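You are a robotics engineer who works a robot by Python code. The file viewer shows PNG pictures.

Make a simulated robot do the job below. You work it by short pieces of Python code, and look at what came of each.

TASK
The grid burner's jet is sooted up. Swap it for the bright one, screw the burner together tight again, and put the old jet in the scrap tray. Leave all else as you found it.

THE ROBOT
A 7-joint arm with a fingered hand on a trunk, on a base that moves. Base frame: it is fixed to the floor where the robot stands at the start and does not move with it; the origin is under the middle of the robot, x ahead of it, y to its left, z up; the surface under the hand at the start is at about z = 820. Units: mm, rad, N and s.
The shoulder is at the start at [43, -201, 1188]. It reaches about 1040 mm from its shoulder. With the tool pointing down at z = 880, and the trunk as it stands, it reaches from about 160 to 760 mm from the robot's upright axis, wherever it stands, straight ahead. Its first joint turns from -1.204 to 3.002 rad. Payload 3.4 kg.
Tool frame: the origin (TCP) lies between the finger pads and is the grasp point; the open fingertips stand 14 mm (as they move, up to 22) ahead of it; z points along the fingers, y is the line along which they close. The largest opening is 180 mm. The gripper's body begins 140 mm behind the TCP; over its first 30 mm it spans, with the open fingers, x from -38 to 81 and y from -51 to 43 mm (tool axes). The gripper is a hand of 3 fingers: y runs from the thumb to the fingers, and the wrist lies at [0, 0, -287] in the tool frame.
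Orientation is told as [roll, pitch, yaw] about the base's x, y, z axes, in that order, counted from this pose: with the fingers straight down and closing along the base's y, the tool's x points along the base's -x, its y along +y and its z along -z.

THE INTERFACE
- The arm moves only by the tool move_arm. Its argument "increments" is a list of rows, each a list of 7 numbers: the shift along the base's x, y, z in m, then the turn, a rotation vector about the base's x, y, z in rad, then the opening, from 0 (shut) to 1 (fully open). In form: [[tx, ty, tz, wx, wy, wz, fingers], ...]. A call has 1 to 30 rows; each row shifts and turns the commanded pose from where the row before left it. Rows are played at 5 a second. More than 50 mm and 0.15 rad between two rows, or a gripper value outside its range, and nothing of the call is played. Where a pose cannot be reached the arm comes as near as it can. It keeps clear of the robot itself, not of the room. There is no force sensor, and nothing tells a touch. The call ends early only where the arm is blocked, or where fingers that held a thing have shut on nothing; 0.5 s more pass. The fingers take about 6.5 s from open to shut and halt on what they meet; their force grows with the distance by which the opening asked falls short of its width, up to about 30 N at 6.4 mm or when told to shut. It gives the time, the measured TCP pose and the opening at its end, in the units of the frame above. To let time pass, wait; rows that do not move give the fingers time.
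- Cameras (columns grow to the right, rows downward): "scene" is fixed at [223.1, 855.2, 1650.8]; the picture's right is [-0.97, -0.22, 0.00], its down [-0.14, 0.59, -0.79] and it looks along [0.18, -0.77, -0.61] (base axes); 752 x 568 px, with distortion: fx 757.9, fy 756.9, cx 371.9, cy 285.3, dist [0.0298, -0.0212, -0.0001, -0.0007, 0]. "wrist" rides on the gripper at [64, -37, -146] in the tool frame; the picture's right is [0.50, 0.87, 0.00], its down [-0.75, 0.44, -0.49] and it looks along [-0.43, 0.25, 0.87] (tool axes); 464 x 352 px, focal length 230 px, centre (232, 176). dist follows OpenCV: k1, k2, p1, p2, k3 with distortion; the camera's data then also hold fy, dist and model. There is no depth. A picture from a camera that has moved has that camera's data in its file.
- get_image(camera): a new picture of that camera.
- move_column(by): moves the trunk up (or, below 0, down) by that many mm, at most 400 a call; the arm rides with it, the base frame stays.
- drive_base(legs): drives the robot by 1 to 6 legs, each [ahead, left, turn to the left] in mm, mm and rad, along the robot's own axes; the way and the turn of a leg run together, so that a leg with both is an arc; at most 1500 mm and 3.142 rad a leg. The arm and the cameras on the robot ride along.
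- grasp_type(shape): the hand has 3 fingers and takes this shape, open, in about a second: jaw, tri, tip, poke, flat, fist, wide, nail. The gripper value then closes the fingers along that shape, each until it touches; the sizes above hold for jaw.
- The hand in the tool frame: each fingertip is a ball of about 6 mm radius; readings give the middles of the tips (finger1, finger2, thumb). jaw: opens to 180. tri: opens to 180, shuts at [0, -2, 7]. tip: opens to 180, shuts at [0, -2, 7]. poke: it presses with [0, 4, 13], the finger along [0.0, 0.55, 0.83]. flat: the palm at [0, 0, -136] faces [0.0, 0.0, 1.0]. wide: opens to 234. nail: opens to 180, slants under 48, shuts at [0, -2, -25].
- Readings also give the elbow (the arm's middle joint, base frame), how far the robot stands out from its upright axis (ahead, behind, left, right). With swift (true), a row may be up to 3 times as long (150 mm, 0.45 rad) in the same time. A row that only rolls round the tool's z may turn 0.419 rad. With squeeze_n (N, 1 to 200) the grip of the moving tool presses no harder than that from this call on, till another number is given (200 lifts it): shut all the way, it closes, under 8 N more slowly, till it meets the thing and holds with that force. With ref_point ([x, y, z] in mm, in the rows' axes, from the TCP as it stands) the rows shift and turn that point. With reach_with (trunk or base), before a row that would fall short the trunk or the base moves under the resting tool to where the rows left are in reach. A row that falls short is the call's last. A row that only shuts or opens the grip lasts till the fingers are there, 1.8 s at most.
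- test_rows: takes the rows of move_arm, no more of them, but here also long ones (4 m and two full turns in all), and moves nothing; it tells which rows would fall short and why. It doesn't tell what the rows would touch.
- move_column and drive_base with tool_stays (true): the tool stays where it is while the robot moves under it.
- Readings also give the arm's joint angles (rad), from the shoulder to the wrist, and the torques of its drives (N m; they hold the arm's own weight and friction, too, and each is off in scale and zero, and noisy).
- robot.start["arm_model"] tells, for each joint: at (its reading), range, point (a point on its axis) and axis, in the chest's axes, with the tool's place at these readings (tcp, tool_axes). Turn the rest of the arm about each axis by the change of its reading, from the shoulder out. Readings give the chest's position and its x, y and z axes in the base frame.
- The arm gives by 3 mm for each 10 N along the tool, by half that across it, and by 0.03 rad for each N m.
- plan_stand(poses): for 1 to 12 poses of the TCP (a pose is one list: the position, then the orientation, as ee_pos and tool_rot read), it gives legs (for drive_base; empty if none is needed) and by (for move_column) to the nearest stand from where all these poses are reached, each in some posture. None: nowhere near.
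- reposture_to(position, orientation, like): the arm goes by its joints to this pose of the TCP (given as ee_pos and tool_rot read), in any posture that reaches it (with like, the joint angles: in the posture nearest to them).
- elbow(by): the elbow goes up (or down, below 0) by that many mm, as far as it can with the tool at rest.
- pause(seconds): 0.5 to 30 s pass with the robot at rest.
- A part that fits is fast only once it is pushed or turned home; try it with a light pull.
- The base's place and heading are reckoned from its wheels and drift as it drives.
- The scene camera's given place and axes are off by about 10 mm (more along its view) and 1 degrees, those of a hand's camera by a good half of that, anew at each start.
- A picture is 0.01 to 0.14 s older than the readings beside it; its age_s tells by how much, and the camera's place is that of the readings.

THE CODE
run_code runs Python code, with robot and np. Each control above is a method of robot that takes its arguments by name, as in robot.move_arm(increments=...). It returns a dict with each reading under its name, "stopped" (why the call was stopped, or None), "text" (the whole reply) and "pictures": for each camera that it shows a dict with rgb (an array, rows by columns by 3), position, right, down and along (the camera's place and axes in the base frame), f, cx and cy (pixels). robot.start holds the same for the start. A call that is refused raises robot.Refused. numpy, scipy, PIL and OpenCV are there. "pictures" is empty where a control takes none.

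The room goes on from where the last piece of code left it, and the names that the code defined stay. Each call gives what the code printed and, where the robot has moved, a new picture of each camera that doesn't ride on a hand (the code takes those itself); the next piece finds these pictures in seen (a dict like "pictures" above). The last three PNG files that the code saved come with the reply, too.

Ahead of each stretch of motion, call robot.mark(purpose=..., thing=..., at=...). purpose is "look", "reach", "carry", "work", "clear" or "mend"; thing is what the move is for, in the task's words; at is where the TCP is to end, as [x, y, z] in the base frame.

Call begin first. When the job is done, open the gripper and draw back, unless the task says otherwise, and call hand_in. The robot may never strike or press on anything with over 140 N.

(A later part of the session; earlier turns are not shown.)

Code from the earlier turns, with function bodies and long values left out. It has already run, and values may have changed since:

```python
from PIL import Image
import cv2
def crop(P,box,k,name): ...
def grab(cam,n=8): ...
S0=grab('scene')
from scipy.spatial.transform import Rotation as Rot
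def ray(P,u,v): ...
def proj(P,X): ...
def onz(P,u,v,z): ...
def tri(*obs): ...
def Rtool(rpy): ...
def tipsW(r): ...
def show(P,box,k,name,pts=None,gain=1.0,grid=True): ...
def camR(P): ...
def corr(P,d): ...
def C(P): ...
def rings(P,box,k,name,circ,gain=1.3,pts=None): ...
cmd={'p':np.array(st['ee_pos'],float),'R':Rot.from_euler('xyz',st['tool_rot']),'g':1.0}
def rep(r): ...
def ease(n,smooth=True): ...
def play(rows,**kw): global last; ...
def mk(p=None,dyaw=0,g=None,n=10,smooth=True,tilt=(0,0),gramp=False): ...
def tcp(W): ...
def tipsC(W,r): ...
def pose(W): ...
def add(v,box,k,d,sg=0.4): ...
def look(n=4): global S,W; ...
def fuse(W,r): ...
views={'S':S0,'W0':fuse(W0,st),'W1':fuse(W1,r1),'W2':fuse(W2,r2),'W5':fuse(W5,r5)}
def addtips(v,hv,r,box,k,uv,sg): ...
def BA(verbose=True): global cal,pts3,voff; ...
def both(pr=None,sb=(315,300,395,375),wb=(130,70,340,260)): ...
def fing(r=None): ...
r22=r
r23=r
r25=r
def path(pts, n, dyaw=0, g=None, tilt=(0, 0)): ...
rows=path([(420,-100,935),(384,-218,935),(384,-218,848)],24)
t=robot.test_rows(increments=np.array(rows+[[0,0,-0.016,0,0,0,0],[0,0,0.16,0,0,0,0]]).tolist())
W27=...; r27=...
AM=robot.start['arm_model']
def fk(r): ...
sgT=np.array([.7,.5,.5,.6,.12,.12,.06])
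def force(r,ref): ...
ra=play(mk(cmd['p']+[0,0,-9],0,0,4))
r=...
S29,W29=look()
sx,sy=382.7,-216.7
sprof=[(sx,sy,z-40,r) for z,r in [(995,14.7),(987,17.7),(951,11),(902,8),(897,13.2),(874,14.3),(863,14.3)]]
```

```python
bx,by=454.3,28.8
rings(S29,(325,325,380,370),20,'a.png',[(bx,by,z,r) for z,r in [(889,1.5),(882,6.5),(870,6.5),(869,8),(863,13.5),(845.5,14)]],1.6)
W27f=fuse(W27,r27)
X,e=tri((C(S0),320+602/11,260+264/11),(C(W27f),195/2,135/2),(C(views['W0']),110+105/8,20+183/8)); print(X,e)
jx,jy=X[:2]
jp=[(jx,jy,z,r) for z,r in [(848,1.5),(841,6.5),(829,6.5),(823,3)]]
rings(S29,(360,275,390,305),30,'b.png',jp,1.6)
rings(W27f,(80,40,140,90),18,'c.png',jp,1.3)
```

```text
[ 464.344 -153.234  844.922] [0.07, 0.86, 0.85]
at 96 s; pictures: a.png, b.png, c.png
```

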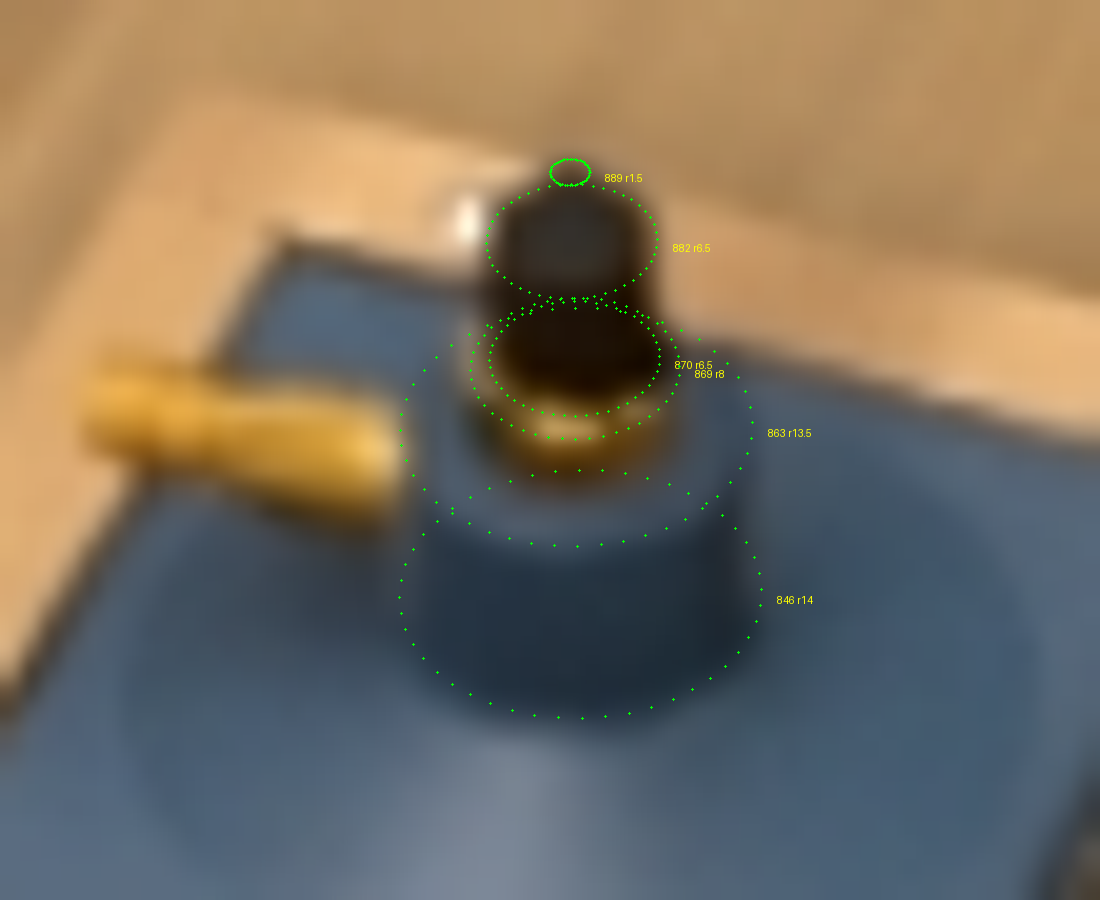

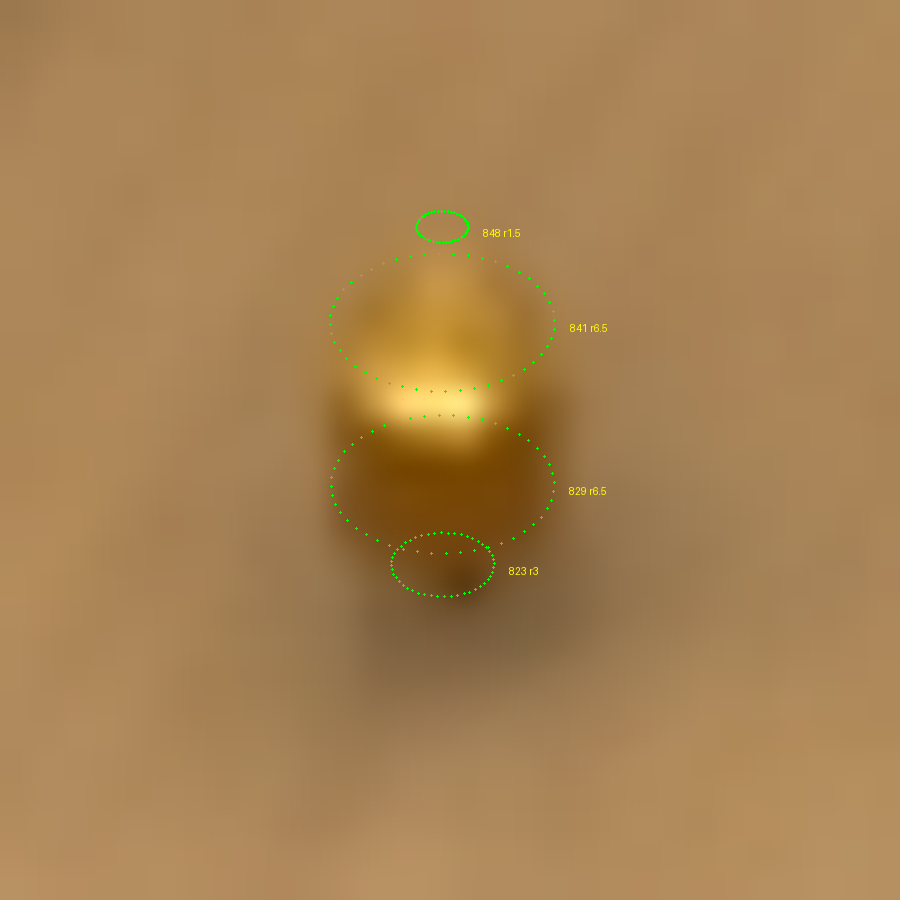

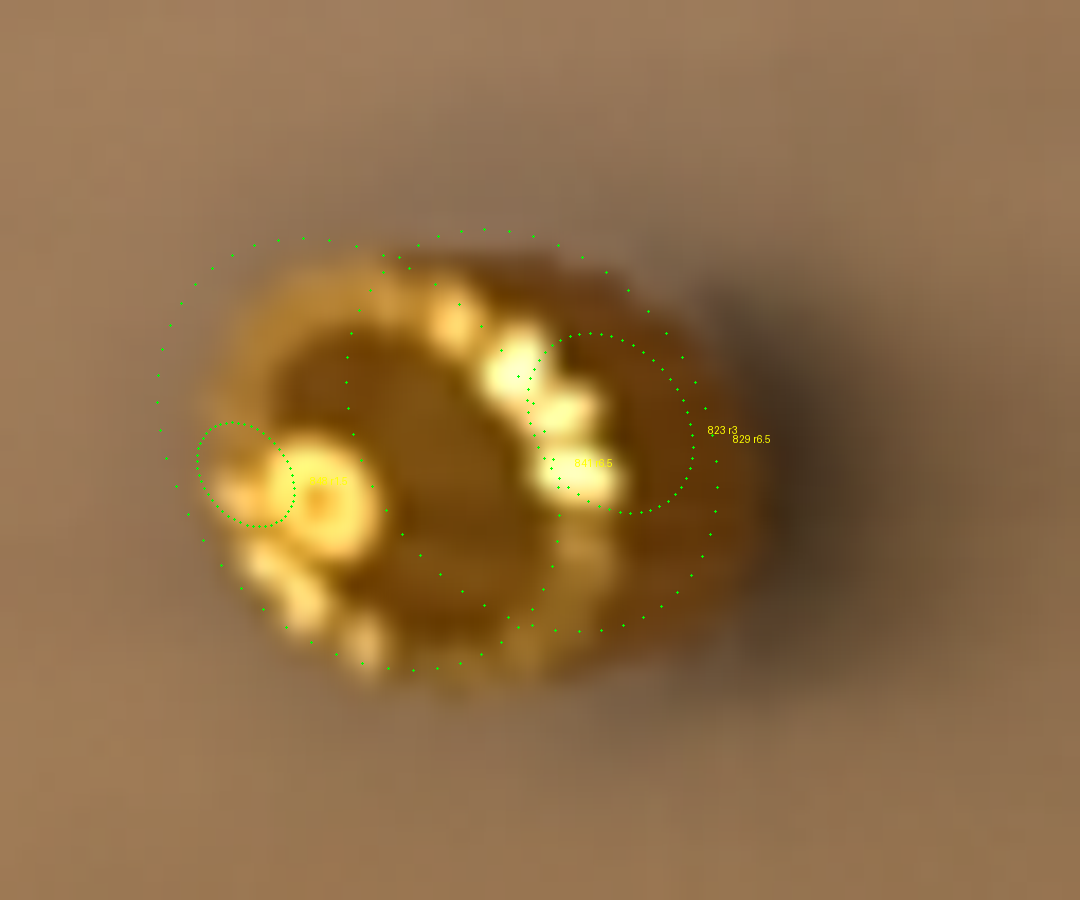

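```python
from math import comb
def bez(Pn,n=200):
    Pn=np.array(Pn,float); t=np.linspace(0,1,n); m=len(Pn)-1
    return sum(comb(m,i)*((1-t)**(m-i)*t**i)[:,None]*Pn[i] for i in range(m+1))
def route(segs,n,dyaw=0,yawspan=(0,1),gs=None):
    # segs: lists of Bezier control points, chained from the commanded place; gs: [(fraction, opening)]
    B=[];p=cmd['p']
    for sg in segs: B.append(bez([p]+list(sg))); p=np.array(sg[-1],float)
    B=np.vstack(B); L=np.r_[0,np.cumsum(np.linalg.norm(np.diff(B,axis=0),axis=1))]; s=ease(n)
    Q=np.array([np.interp(s*L[-1],L,B[:,i]) for i in range(3)]).T
    y=dyaw*np.clip((np.linspace(0,1,n+1)-yawspan[0])/(yawspan[1]-yawspan[0]),0,1)
    rows=[]
    for i in range(n):
        g=cmd['g']
        for f,o in (gs or []):
            if s[i]>=f: g=o/180
        rows.append([*((Q[i+1]-Q[i])/1000),0,0,y[i+1]-y[i],g])
    return rows,Q
rows,Q=route([[(384,-218,978)],[(384,-218,1030),(455.7,27.2,1010),(455.7,27.2,912)]],30,-2.09,(0.42,0.95),[(0.42,26)])
print(np.c_[Q[1:],np.array(rows)[:,5:]])
r=play(rows); fing()
S30,W30=look();r30=r
oj=[(bx,by,z,r) for z,r in [(887,1.7),(881,6.5),(870,6.5),(863,13.5)]]
both(oj,sb=(315,290,395,365),wb=(180,90,290,200))
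```

```text
[[ 384.    -218.     849.418    0.       0.322]
 [ 384.    -218.     856.758    0.       0.322]
 [ 384.    -218.     865.882    0.       0.322]
 [ 384.    -218.     876.653    0.       0.322]
 [ 384.    -218.     888.934    0.       0.322]
 [ 384.    -218.     902.588    0.       0.322]
 [ 384.    -218.     917.477    0.       0.322]
 [ 384.    -218.     933.463    0.       0.322]
 [ 384.    -218.     950.411    0.       0.322]
 [ 384.    -218.     968.182    0.       0.322]
 [ 384.672 -215.702  986.18     0.       0.322]
 [ 388.887 -201.287  997.356    0.       0.322]
 [ 394.115 -183.409 1002.72    -0.053    0.322]
 [ 399.594 -164.672 1005.227   -0.131    0.322]
 [ 405.155 -145.654 1005.886   -0.131    0.144]
 [ 410.715 -126.639 1005.13    -0.131    0.144]
 [ 416.214 -107.834 1003.175   -0.131    0.144]
 [ 421.596  -89.427 1000.142   -0.131    0.144]
 [ 426.808  -71.605  996.098   -0.131    0.144]
 [ 431.792  -54.559  991.084   -0.131    0.144]
 [ 436.489  -38.497  985.117   -0.131    0.144]
 [ 440.832  -23.644  978.217   -0.131    0.144]
 [ 444.746  -10.26   970.413   -0.131    0.144]
 [ 448.146    1.366  961.771   -0.131    0.144]
 [ 450.942   10.928  952.452   -0.131    0.144]
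 [ 453.062   18.178  942.787   -0.131    0.144]
 [ 454.484   23.04   933.298   -0.131    0.144]
 [ 455.285   25.779  924.642   -0.131    0.144]
 [ 455.625   26.943  917.409   -0.066    0.144]
 [ 455.7     27.2    912.       0.       0.144]]
t 102.9 pos [454.4, 29.0, 913.7] rot [-0.006, 0.001, 0.268] open 26.9 stopped None
  tips [[17.0, 10.9, 6.5], [-16.1, 10.3, 6.7], [-0.5, -19.3, 7.0]]
  q [1.873, 0.384, -1.801, 1.765, -1.398, 1.396, 2.644] tq [18.65, 1.41, 8.75, -0.28, 0.62, -0.01, -0.03]
  cmd [455.7  27.2 912. ] [-0.    0.    0.27]
  rad [20.172 19.093 19.3  ] lat [ 0.939 -0.87  -0.5  ] z [6.5 6.7 7. ]
  tcp [454.634  29.497 914.58 ] [-0.006  0.     0.268]
  tips centre [454.348  30.034 907.844]
at 103 s; pictures: scene, a.png, b.png
```

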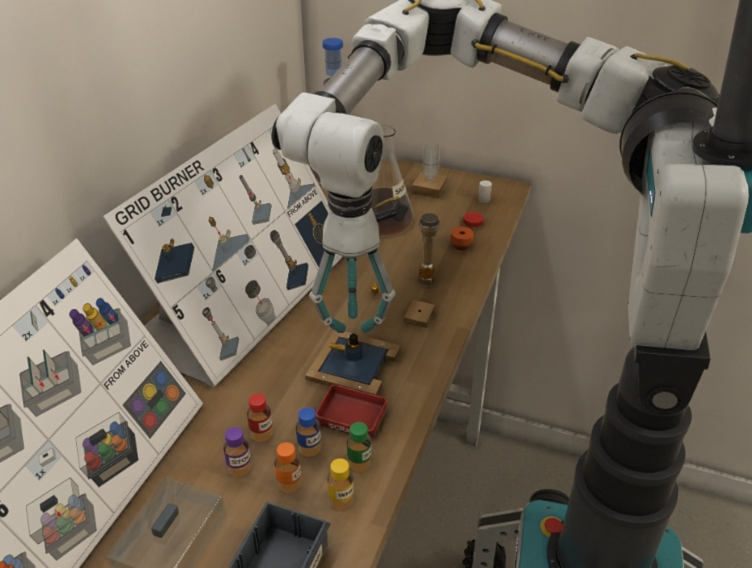

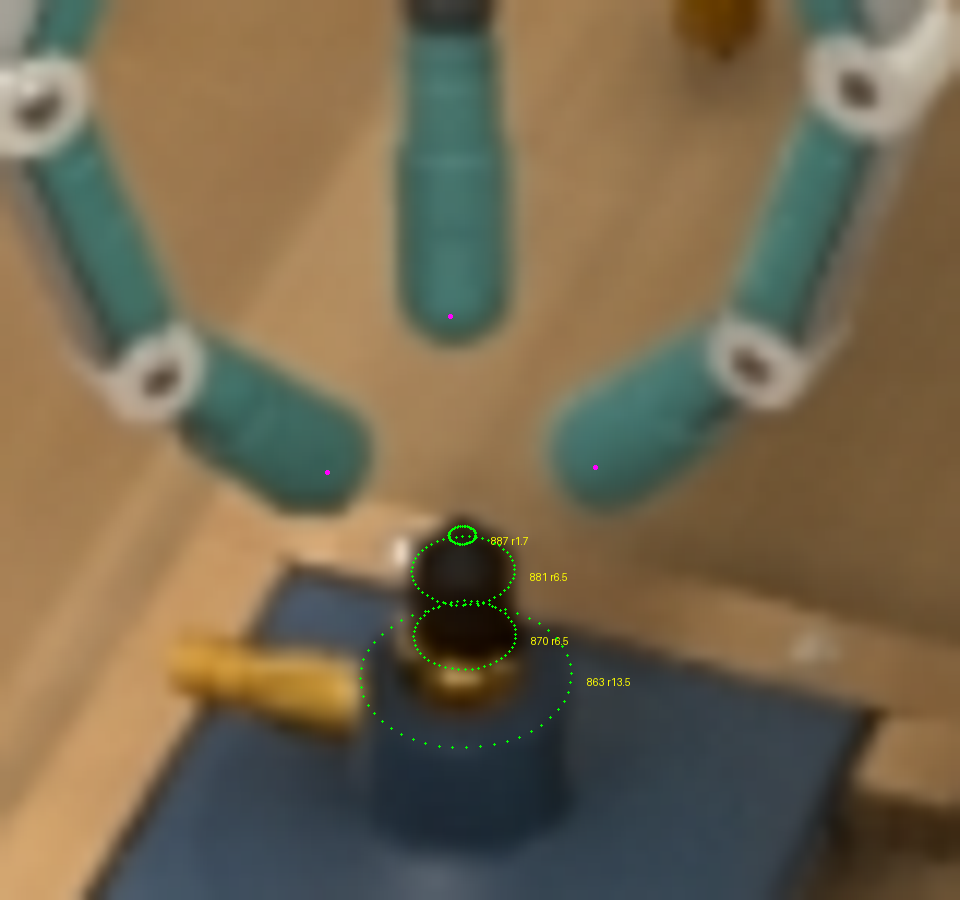

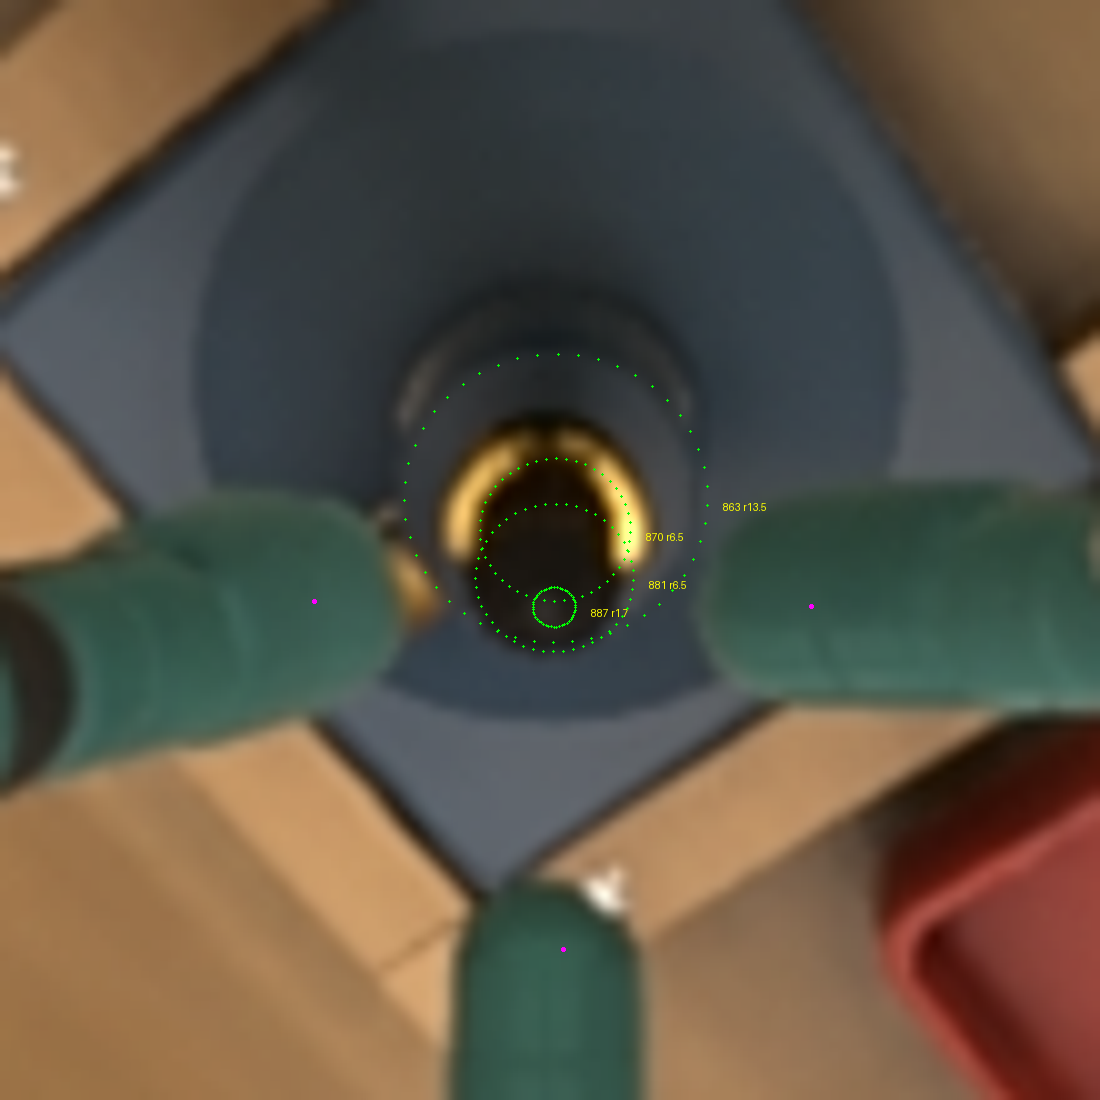

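```python
robot.mark(purpose='reach',thing='old sooted jet',at=[454.3,28.8,883])
r=play(mk([455.9,26.7,881],0,21,6)); fing()
S31,W31=look();r31=r
r=play([[0,0,0,0,0,0,0]]*2,squeeze_n=6); fing()
S32,W32=look();r32=r
both([],sb=(315,305,395,380),wb=(180,100,290,210))
rings(fuse(W31,r31),(180,100,290,210),10,'c.png',oj,1.4)
```

```text
t 104.5 pos [455.3, 28.4, 882.7] rot [-0.004, 0.001, 0.27] open 20.2 stopped None
  tips [[14.2, 8.1, 7.3], [-14.0, 7.7, 6.2], [0.5, -17.7, 7.0]]
  q [1.829, 0.379, -1.829, 1.765, -1.445, 1.36, 2.651] tq [18.59, 0.59, 8.54, -0.63, 0.58, 0.07, 0.02]
  cmd [455.9  26.7 881. ] [-0.    0.    0.27]
  rad [16.347 15.974 17.7  ] lat [-0.085  0.332  0.5  ] z [7.3 6.2 7. ]
  tcp [455.534  28.378 883.152] [-0.004 -0.001  0.27 ]
  tips centre [455.492  27.685 876.32 ]
t 105.7 pos [455.5, 27.4, 882.5] rot [-0.004, 0.001, 0.27] open 10.7 stopped None
  tips [[8.4, 5.8, 7.3], [-8.9, 5.2, 5.8], [-0.2, -10.0, 6.6]]
  q [1.827, 0.38, -1.829, 1.765, -1.447, 1.358, 2.651] tq [20.39, 0.96, 9.25, -0.03, 0.87, 0.09, 0.13]
  cmd [455.9  26.7 881. ] [-0.    0.    0.27]
  rad [10.174 10.307 10.   ] lat [ 0.823 -0.053 -0.2  ] z [7.3 5.8 6.6]
  tcp [454.373  27.971 882.292] [-0.005 -0.001  0.27 ]
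  tips centre [454.526  28.325 875.724]
at 106 s; pictures: scene, a.png, b.png, c.png
```

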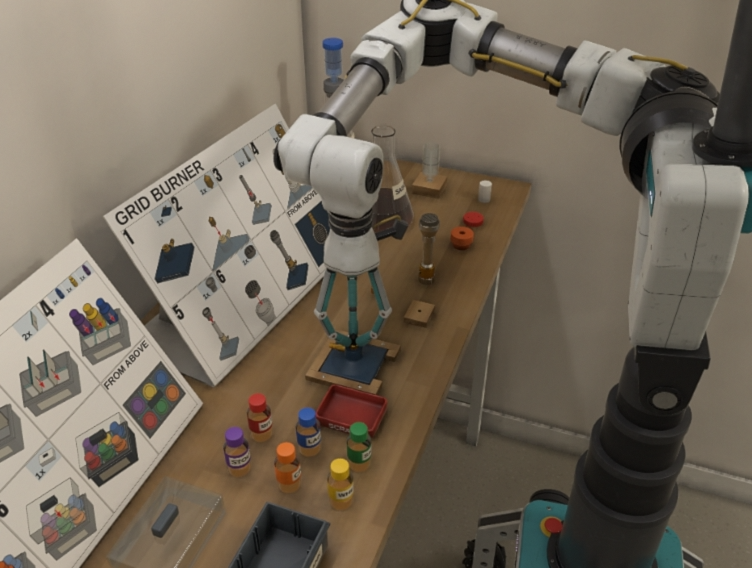

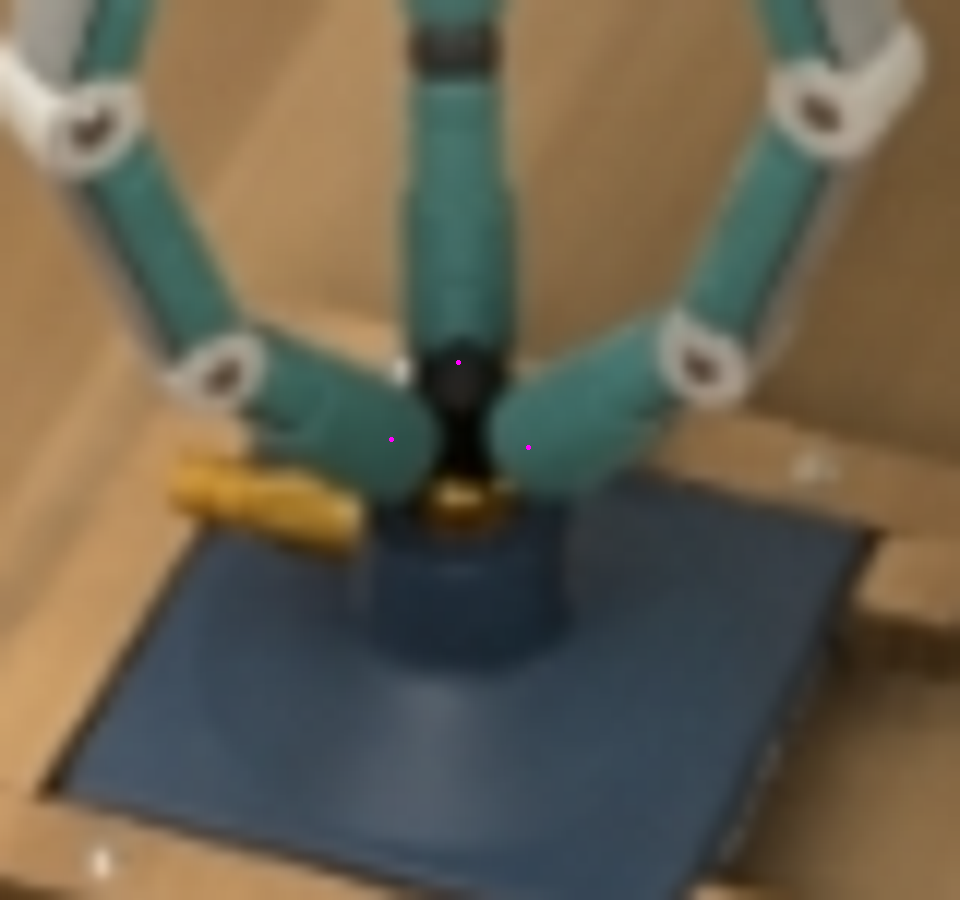

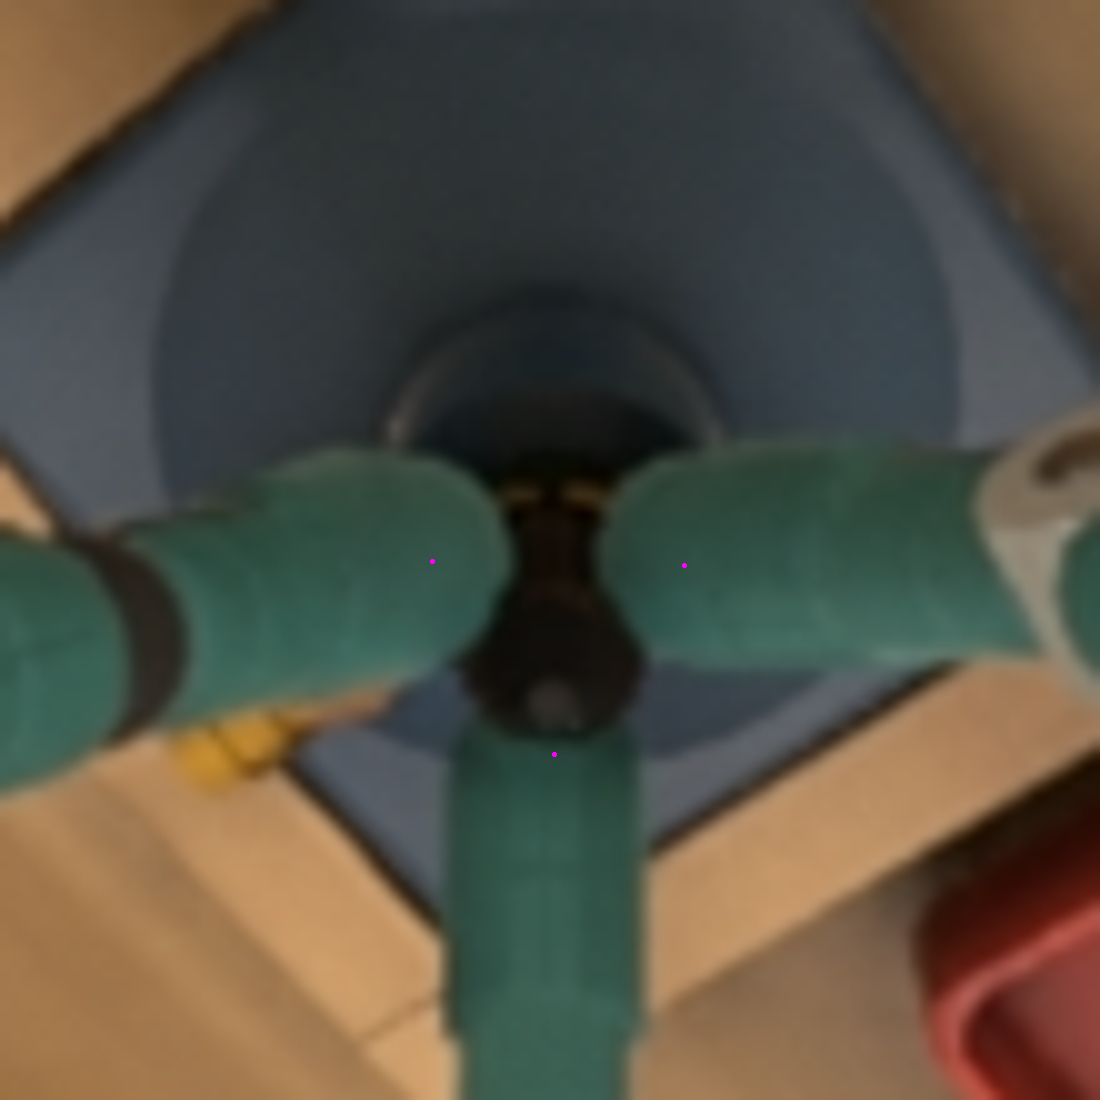

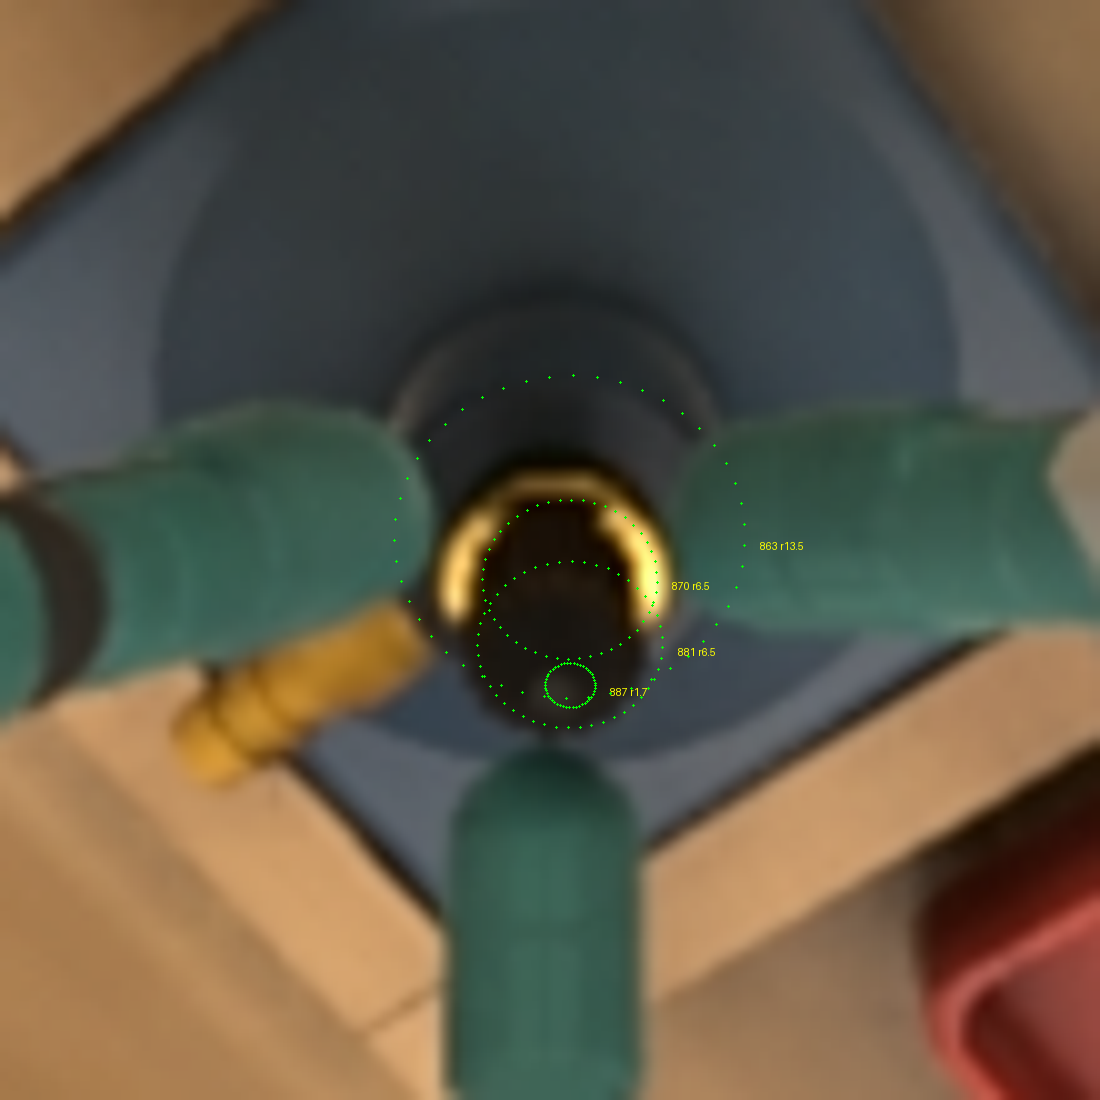

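```python
robot.mark(purpose='work',thing='old sooted jet (draw it out)',at=[454.3,28.8,887])
r=play(mk(cmd['p']+[0,0,4],0,0,3)); fing(); force(r,[r31,r32])
S33,W33=look();r33=r
both([],sb=(315,305,395,380),wb=(180,100,290,210))
```

```text
t 106.8 pos [455.3, 27.9, 884.8] rot [-0.004, 0.001, 0.27] open 10.1 stopped None
  tips [[8.4, 5.8, 7.3], [-8.9, 5.2, 5.8], [0.3, -11.1, 6.6]]
  q [1.833, 0.379, -1.826, 1.765, -1.442, 1.363, 2.651] tq [22.39, 1.65, 10.81, -1.1, 1.06, 0.05, 0.06]
  cmd [455.9  26.7 885. ] [-0.    0.    0.27]
  rad [10.174 10.307 11.1  ] lat [ 0.823 -0.053  0.3  ] z [7.3 5.8 6.6]
  force by hand [ 0.406 -0.107  6.308]
  tcp [455.61   28.545 885.86 ] [-0.004  0.     0.27 ]
  tips centre [455.688  28.509 879.294]
at 107 s; pictures: scene, a.png, b.png
```

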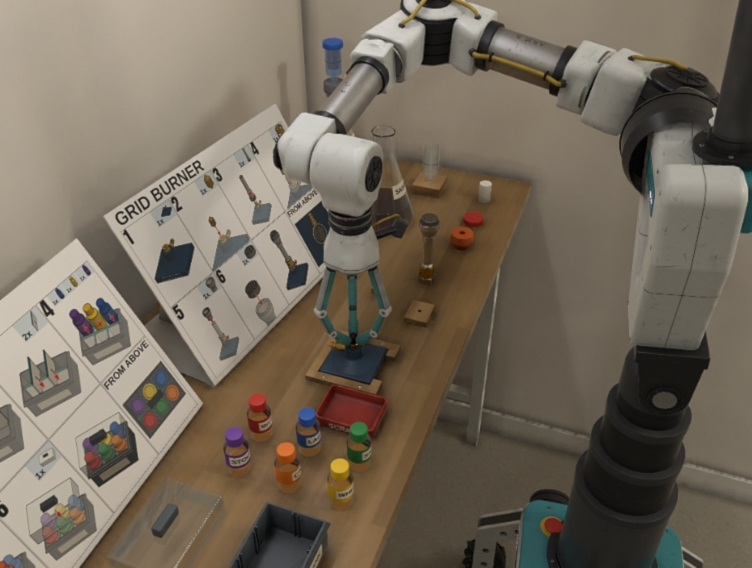

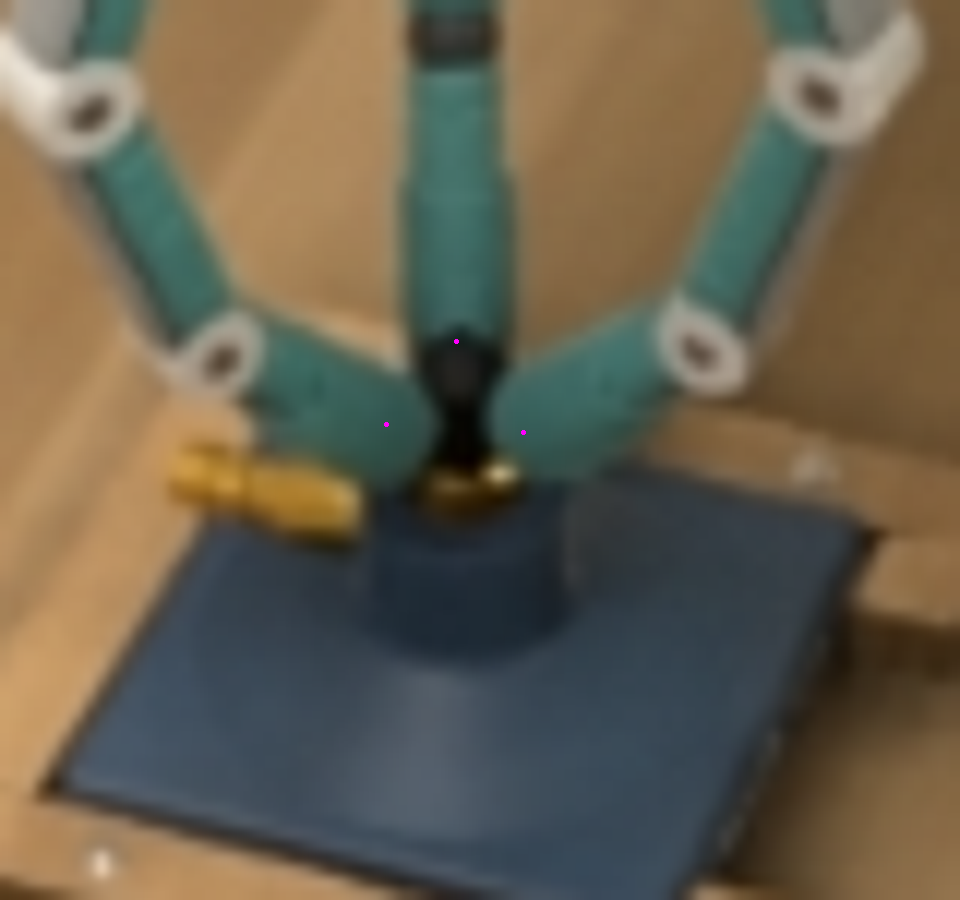

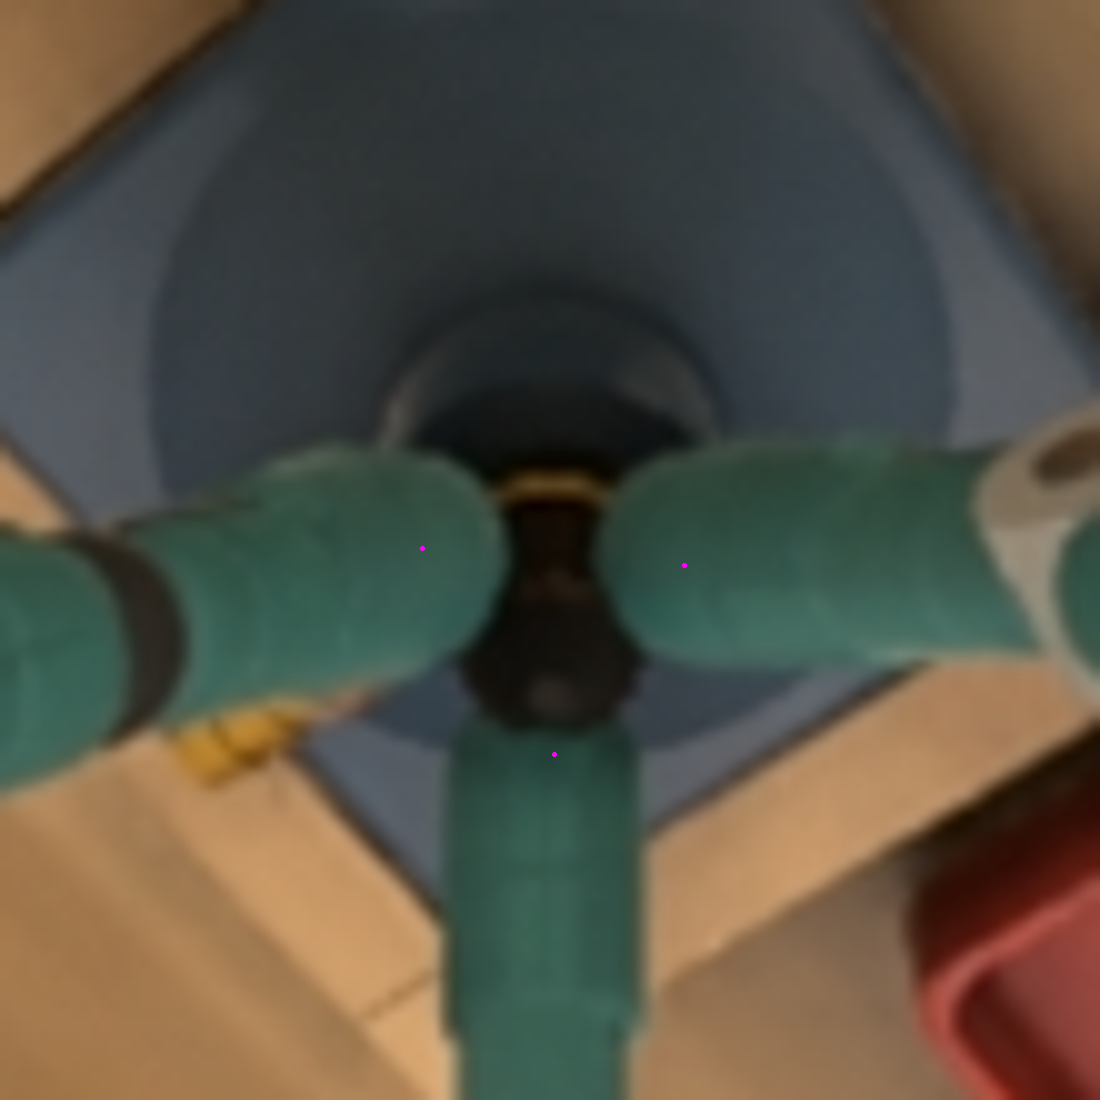

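```python
robot.mark(purpose='work',thing='old sooted jet (unscrew)',at=[454.3,28.8,885])
r=play(mk([455.9,26.7,880.7],0,0,2),squeeze_n=10); fing()
S34,W34=look(12);r34=r
r=play(mk(None,0.4,0,4)); fing(); force(r,[r31,r32])
S35,W35=look(12);r35=r
def dark(Ps,box,k,name,lo=0,hi=70):
    ims=[]
    for P in Ps:
        a=np.clip((P['rgb'][box[1]:box[3],box[0]:box[2]]-lo)/(hi-lo),0,1)
        ims.append(cv2.resize(a,None,fx=k,fy=k,interpolation=cv2.INTER_CUBIC))
    Image.fromarray((np.clip(np.hstack(ims),0,1)*255).astype(np.uint8)).save(name)
both([],sb=(315,305,395,380),wb=(180,100,290,210))
dark([W34,W35],(215,138,255,182),16,'c.png')
```

```text
t 107.5 pos [455.5, 27.9, 882.9] rot [-0.004, 0.001, 0.268] open 10.4 stopped None
  tips [[8.8, 5.1, 7.2], [-8.9, 5.2, 5.8], [-0.1, -9.7, 5.5]]
  q [1.827, 0.379, -1.827, 1.765, -1.447, 1.36, 2.653] tq [20.49, 1.0, 9.91, -0.79, 0.8, -0.17, 0.02]
  cmd [455.9  26.7 880.7] [-0.    0.    0.27]
  rad [10.171 10.307  9.7  ] lat [ 0.017 -0.053 -0.1  ] z [7.2 5.8 5.5]
  tcp [454.802  28.217 883.49 ] [-0.002 -0.001  0.27 ]
  tips centre [454.824  28.415 877.323]
t 108.8 pos [455.6, 27.9, 882.6] rot [0.003, 0.0, 0.665] open 10.4 stopped None
  tips [[7.7, 6.7, 6.8], [-9.5, 3.7, 7.1], [0.4, -10.2, 6.9]]
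  q [1.808, 0.387, -1.806, 1.763, -1.457, 1.374, 2.253] tq [20.12, 1.21, 9.54, -1.92, 0.68, 0.06, -0.08]
  cmd [455.9  26.7 880.7] [-0.    0.    0.67]
  rad [10.018 10.077 10.2  ] lat [1.952 1.546 0.4  ] z [6.8 7.1 6.9]
  force by hand [ 0.822 -0.115  1.88 ]
  tcp [454.758  29.498 882.014] [0.003 0.    0.666]
  tips centre [455.068  29.857 875.081]
at 109 s; pictures: scene, a.png, b.png, c.png
```

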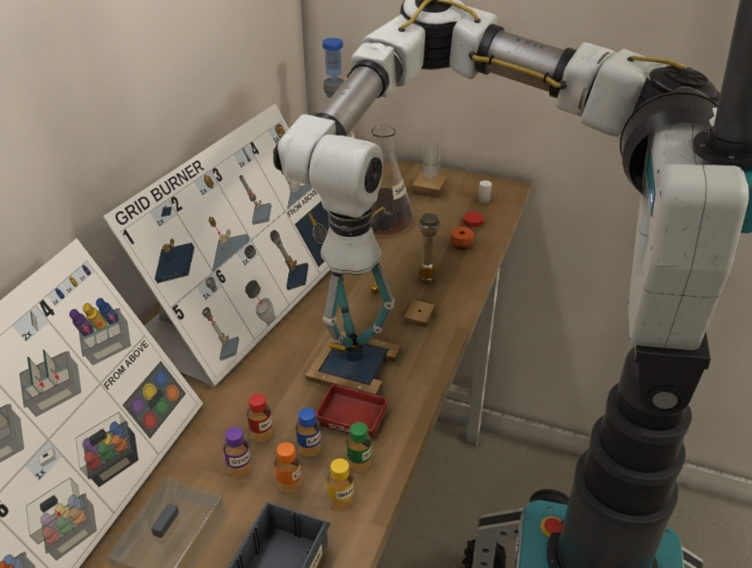

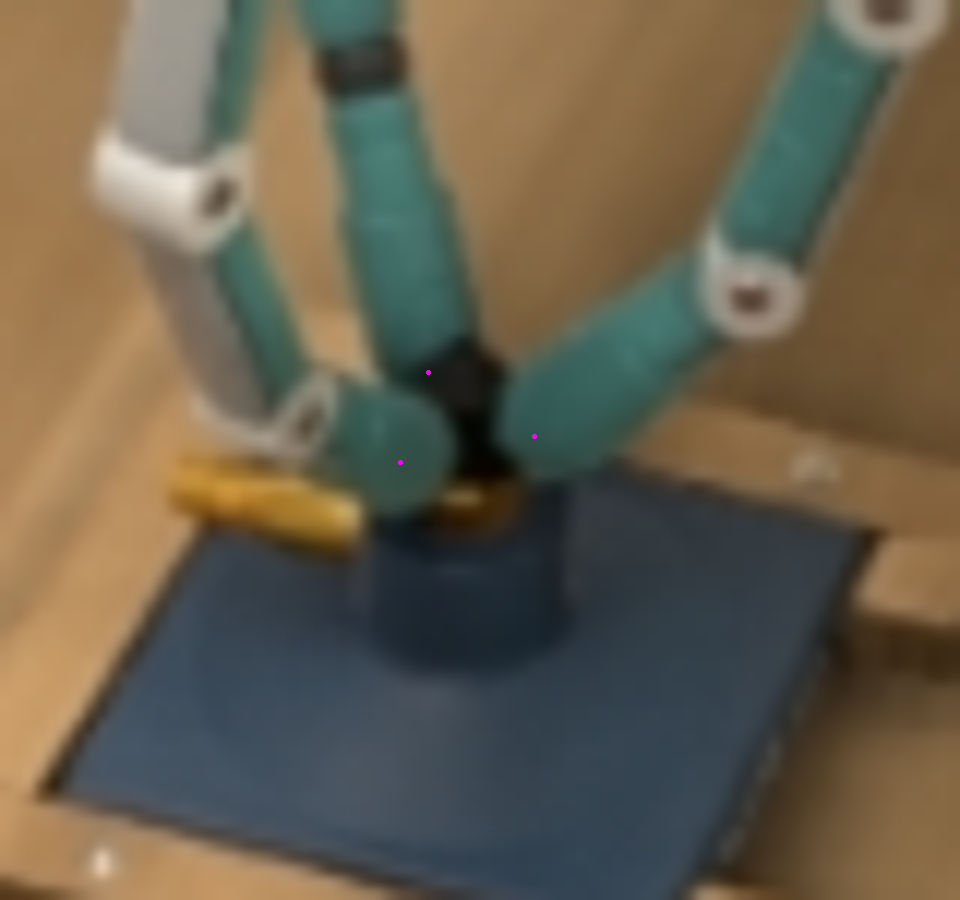

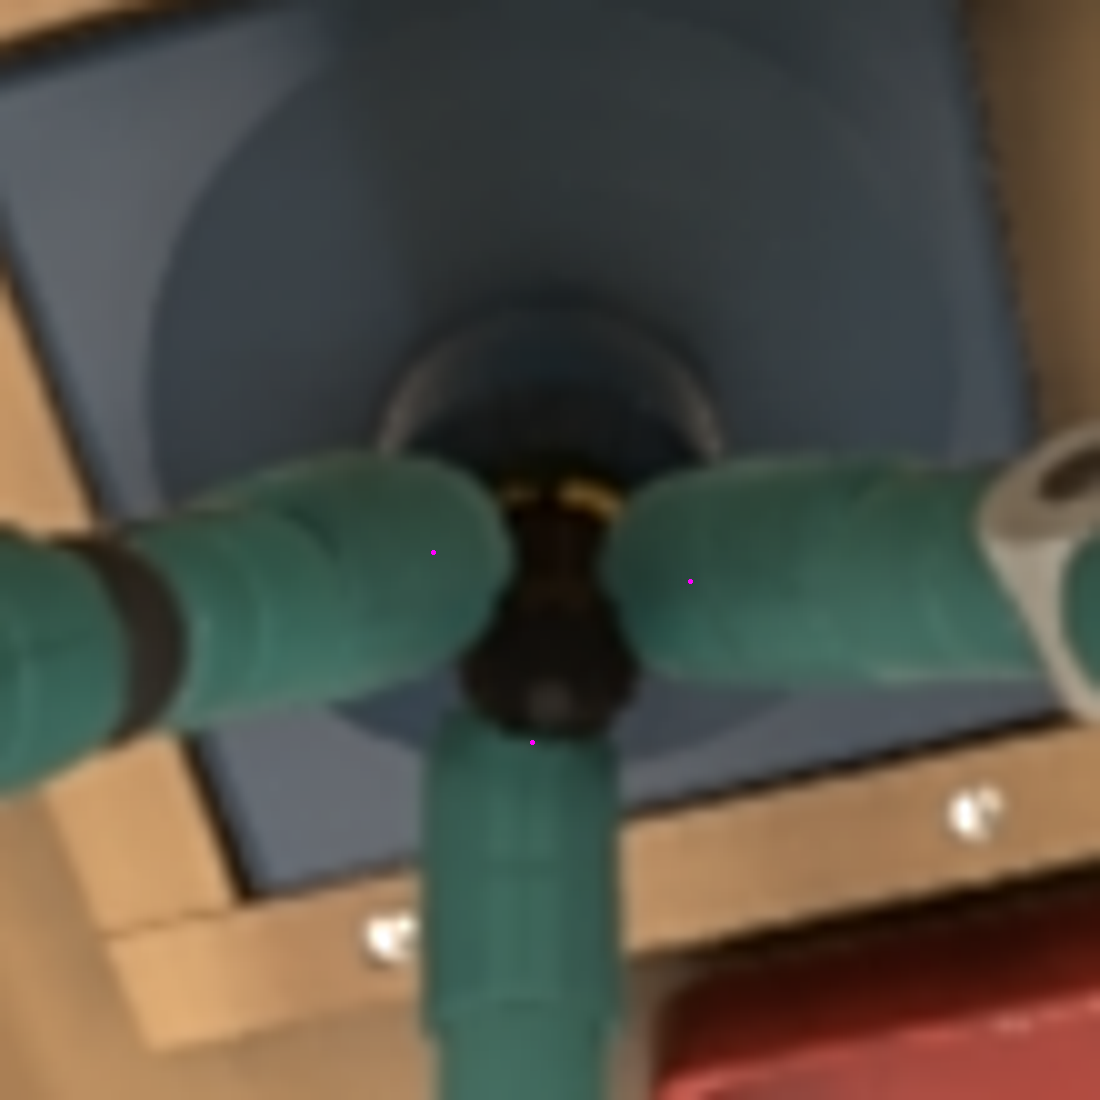

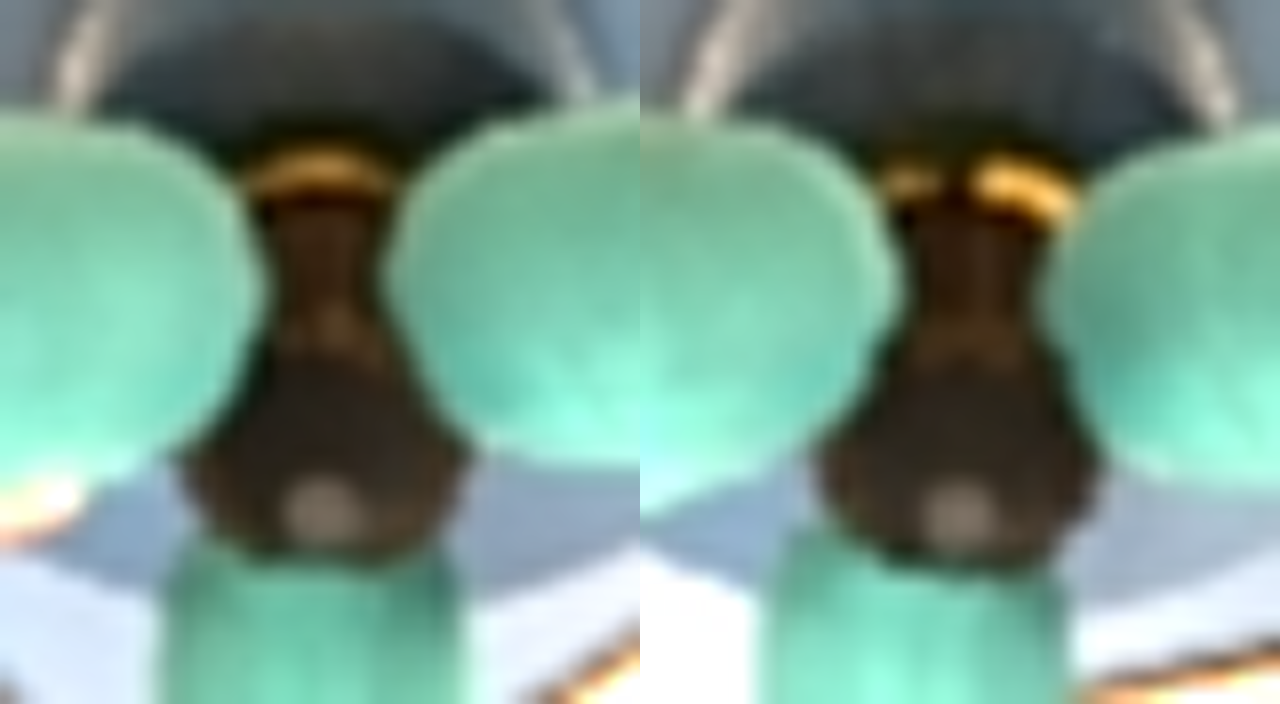

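```python
r=play(mk(None,0.3,0,3)); fing(); force(r,[r31,r32])
S36,W36=look(12);r36=r
both([],sb=(315,305,395,380),wb=(180,100,290,210))
dark([W35,W36],(215,138,255,182),16,'c.png')
```

```text
t 110.0 pos [455.7, 28.2, 882.8] rot [-0.003, -0.003, 0.961] open 10.1 stopped None
  tips [[8.7, 5.1, 6.7], [-8.9, 4.6, 7.0], [0.4, -10.2, 6.9]]
  q [1.803, 0.387, -1.801, 1.766, -1.468, 1.375, 1.962] tq [18.87, 1.35, 8.66, -0.62, 1.0, 0.33, 0.06]
  cmd [455.9  26.7 880.7] [-0.    0.    0.97]
  rad [10.084 10.007 10.2  ] lat [0.067 0.466 0.4  ] z [6.7 7.  6.9]
  force by hand [-0.948 -0.77   0.277]
  tcp [454.541  28.424 882.859] [-0.002 -0.004  0.962]
  tips centre [454.667  28.286 875.993]
at 110 s; pictures: scene, a.png, b.png, c.png
```

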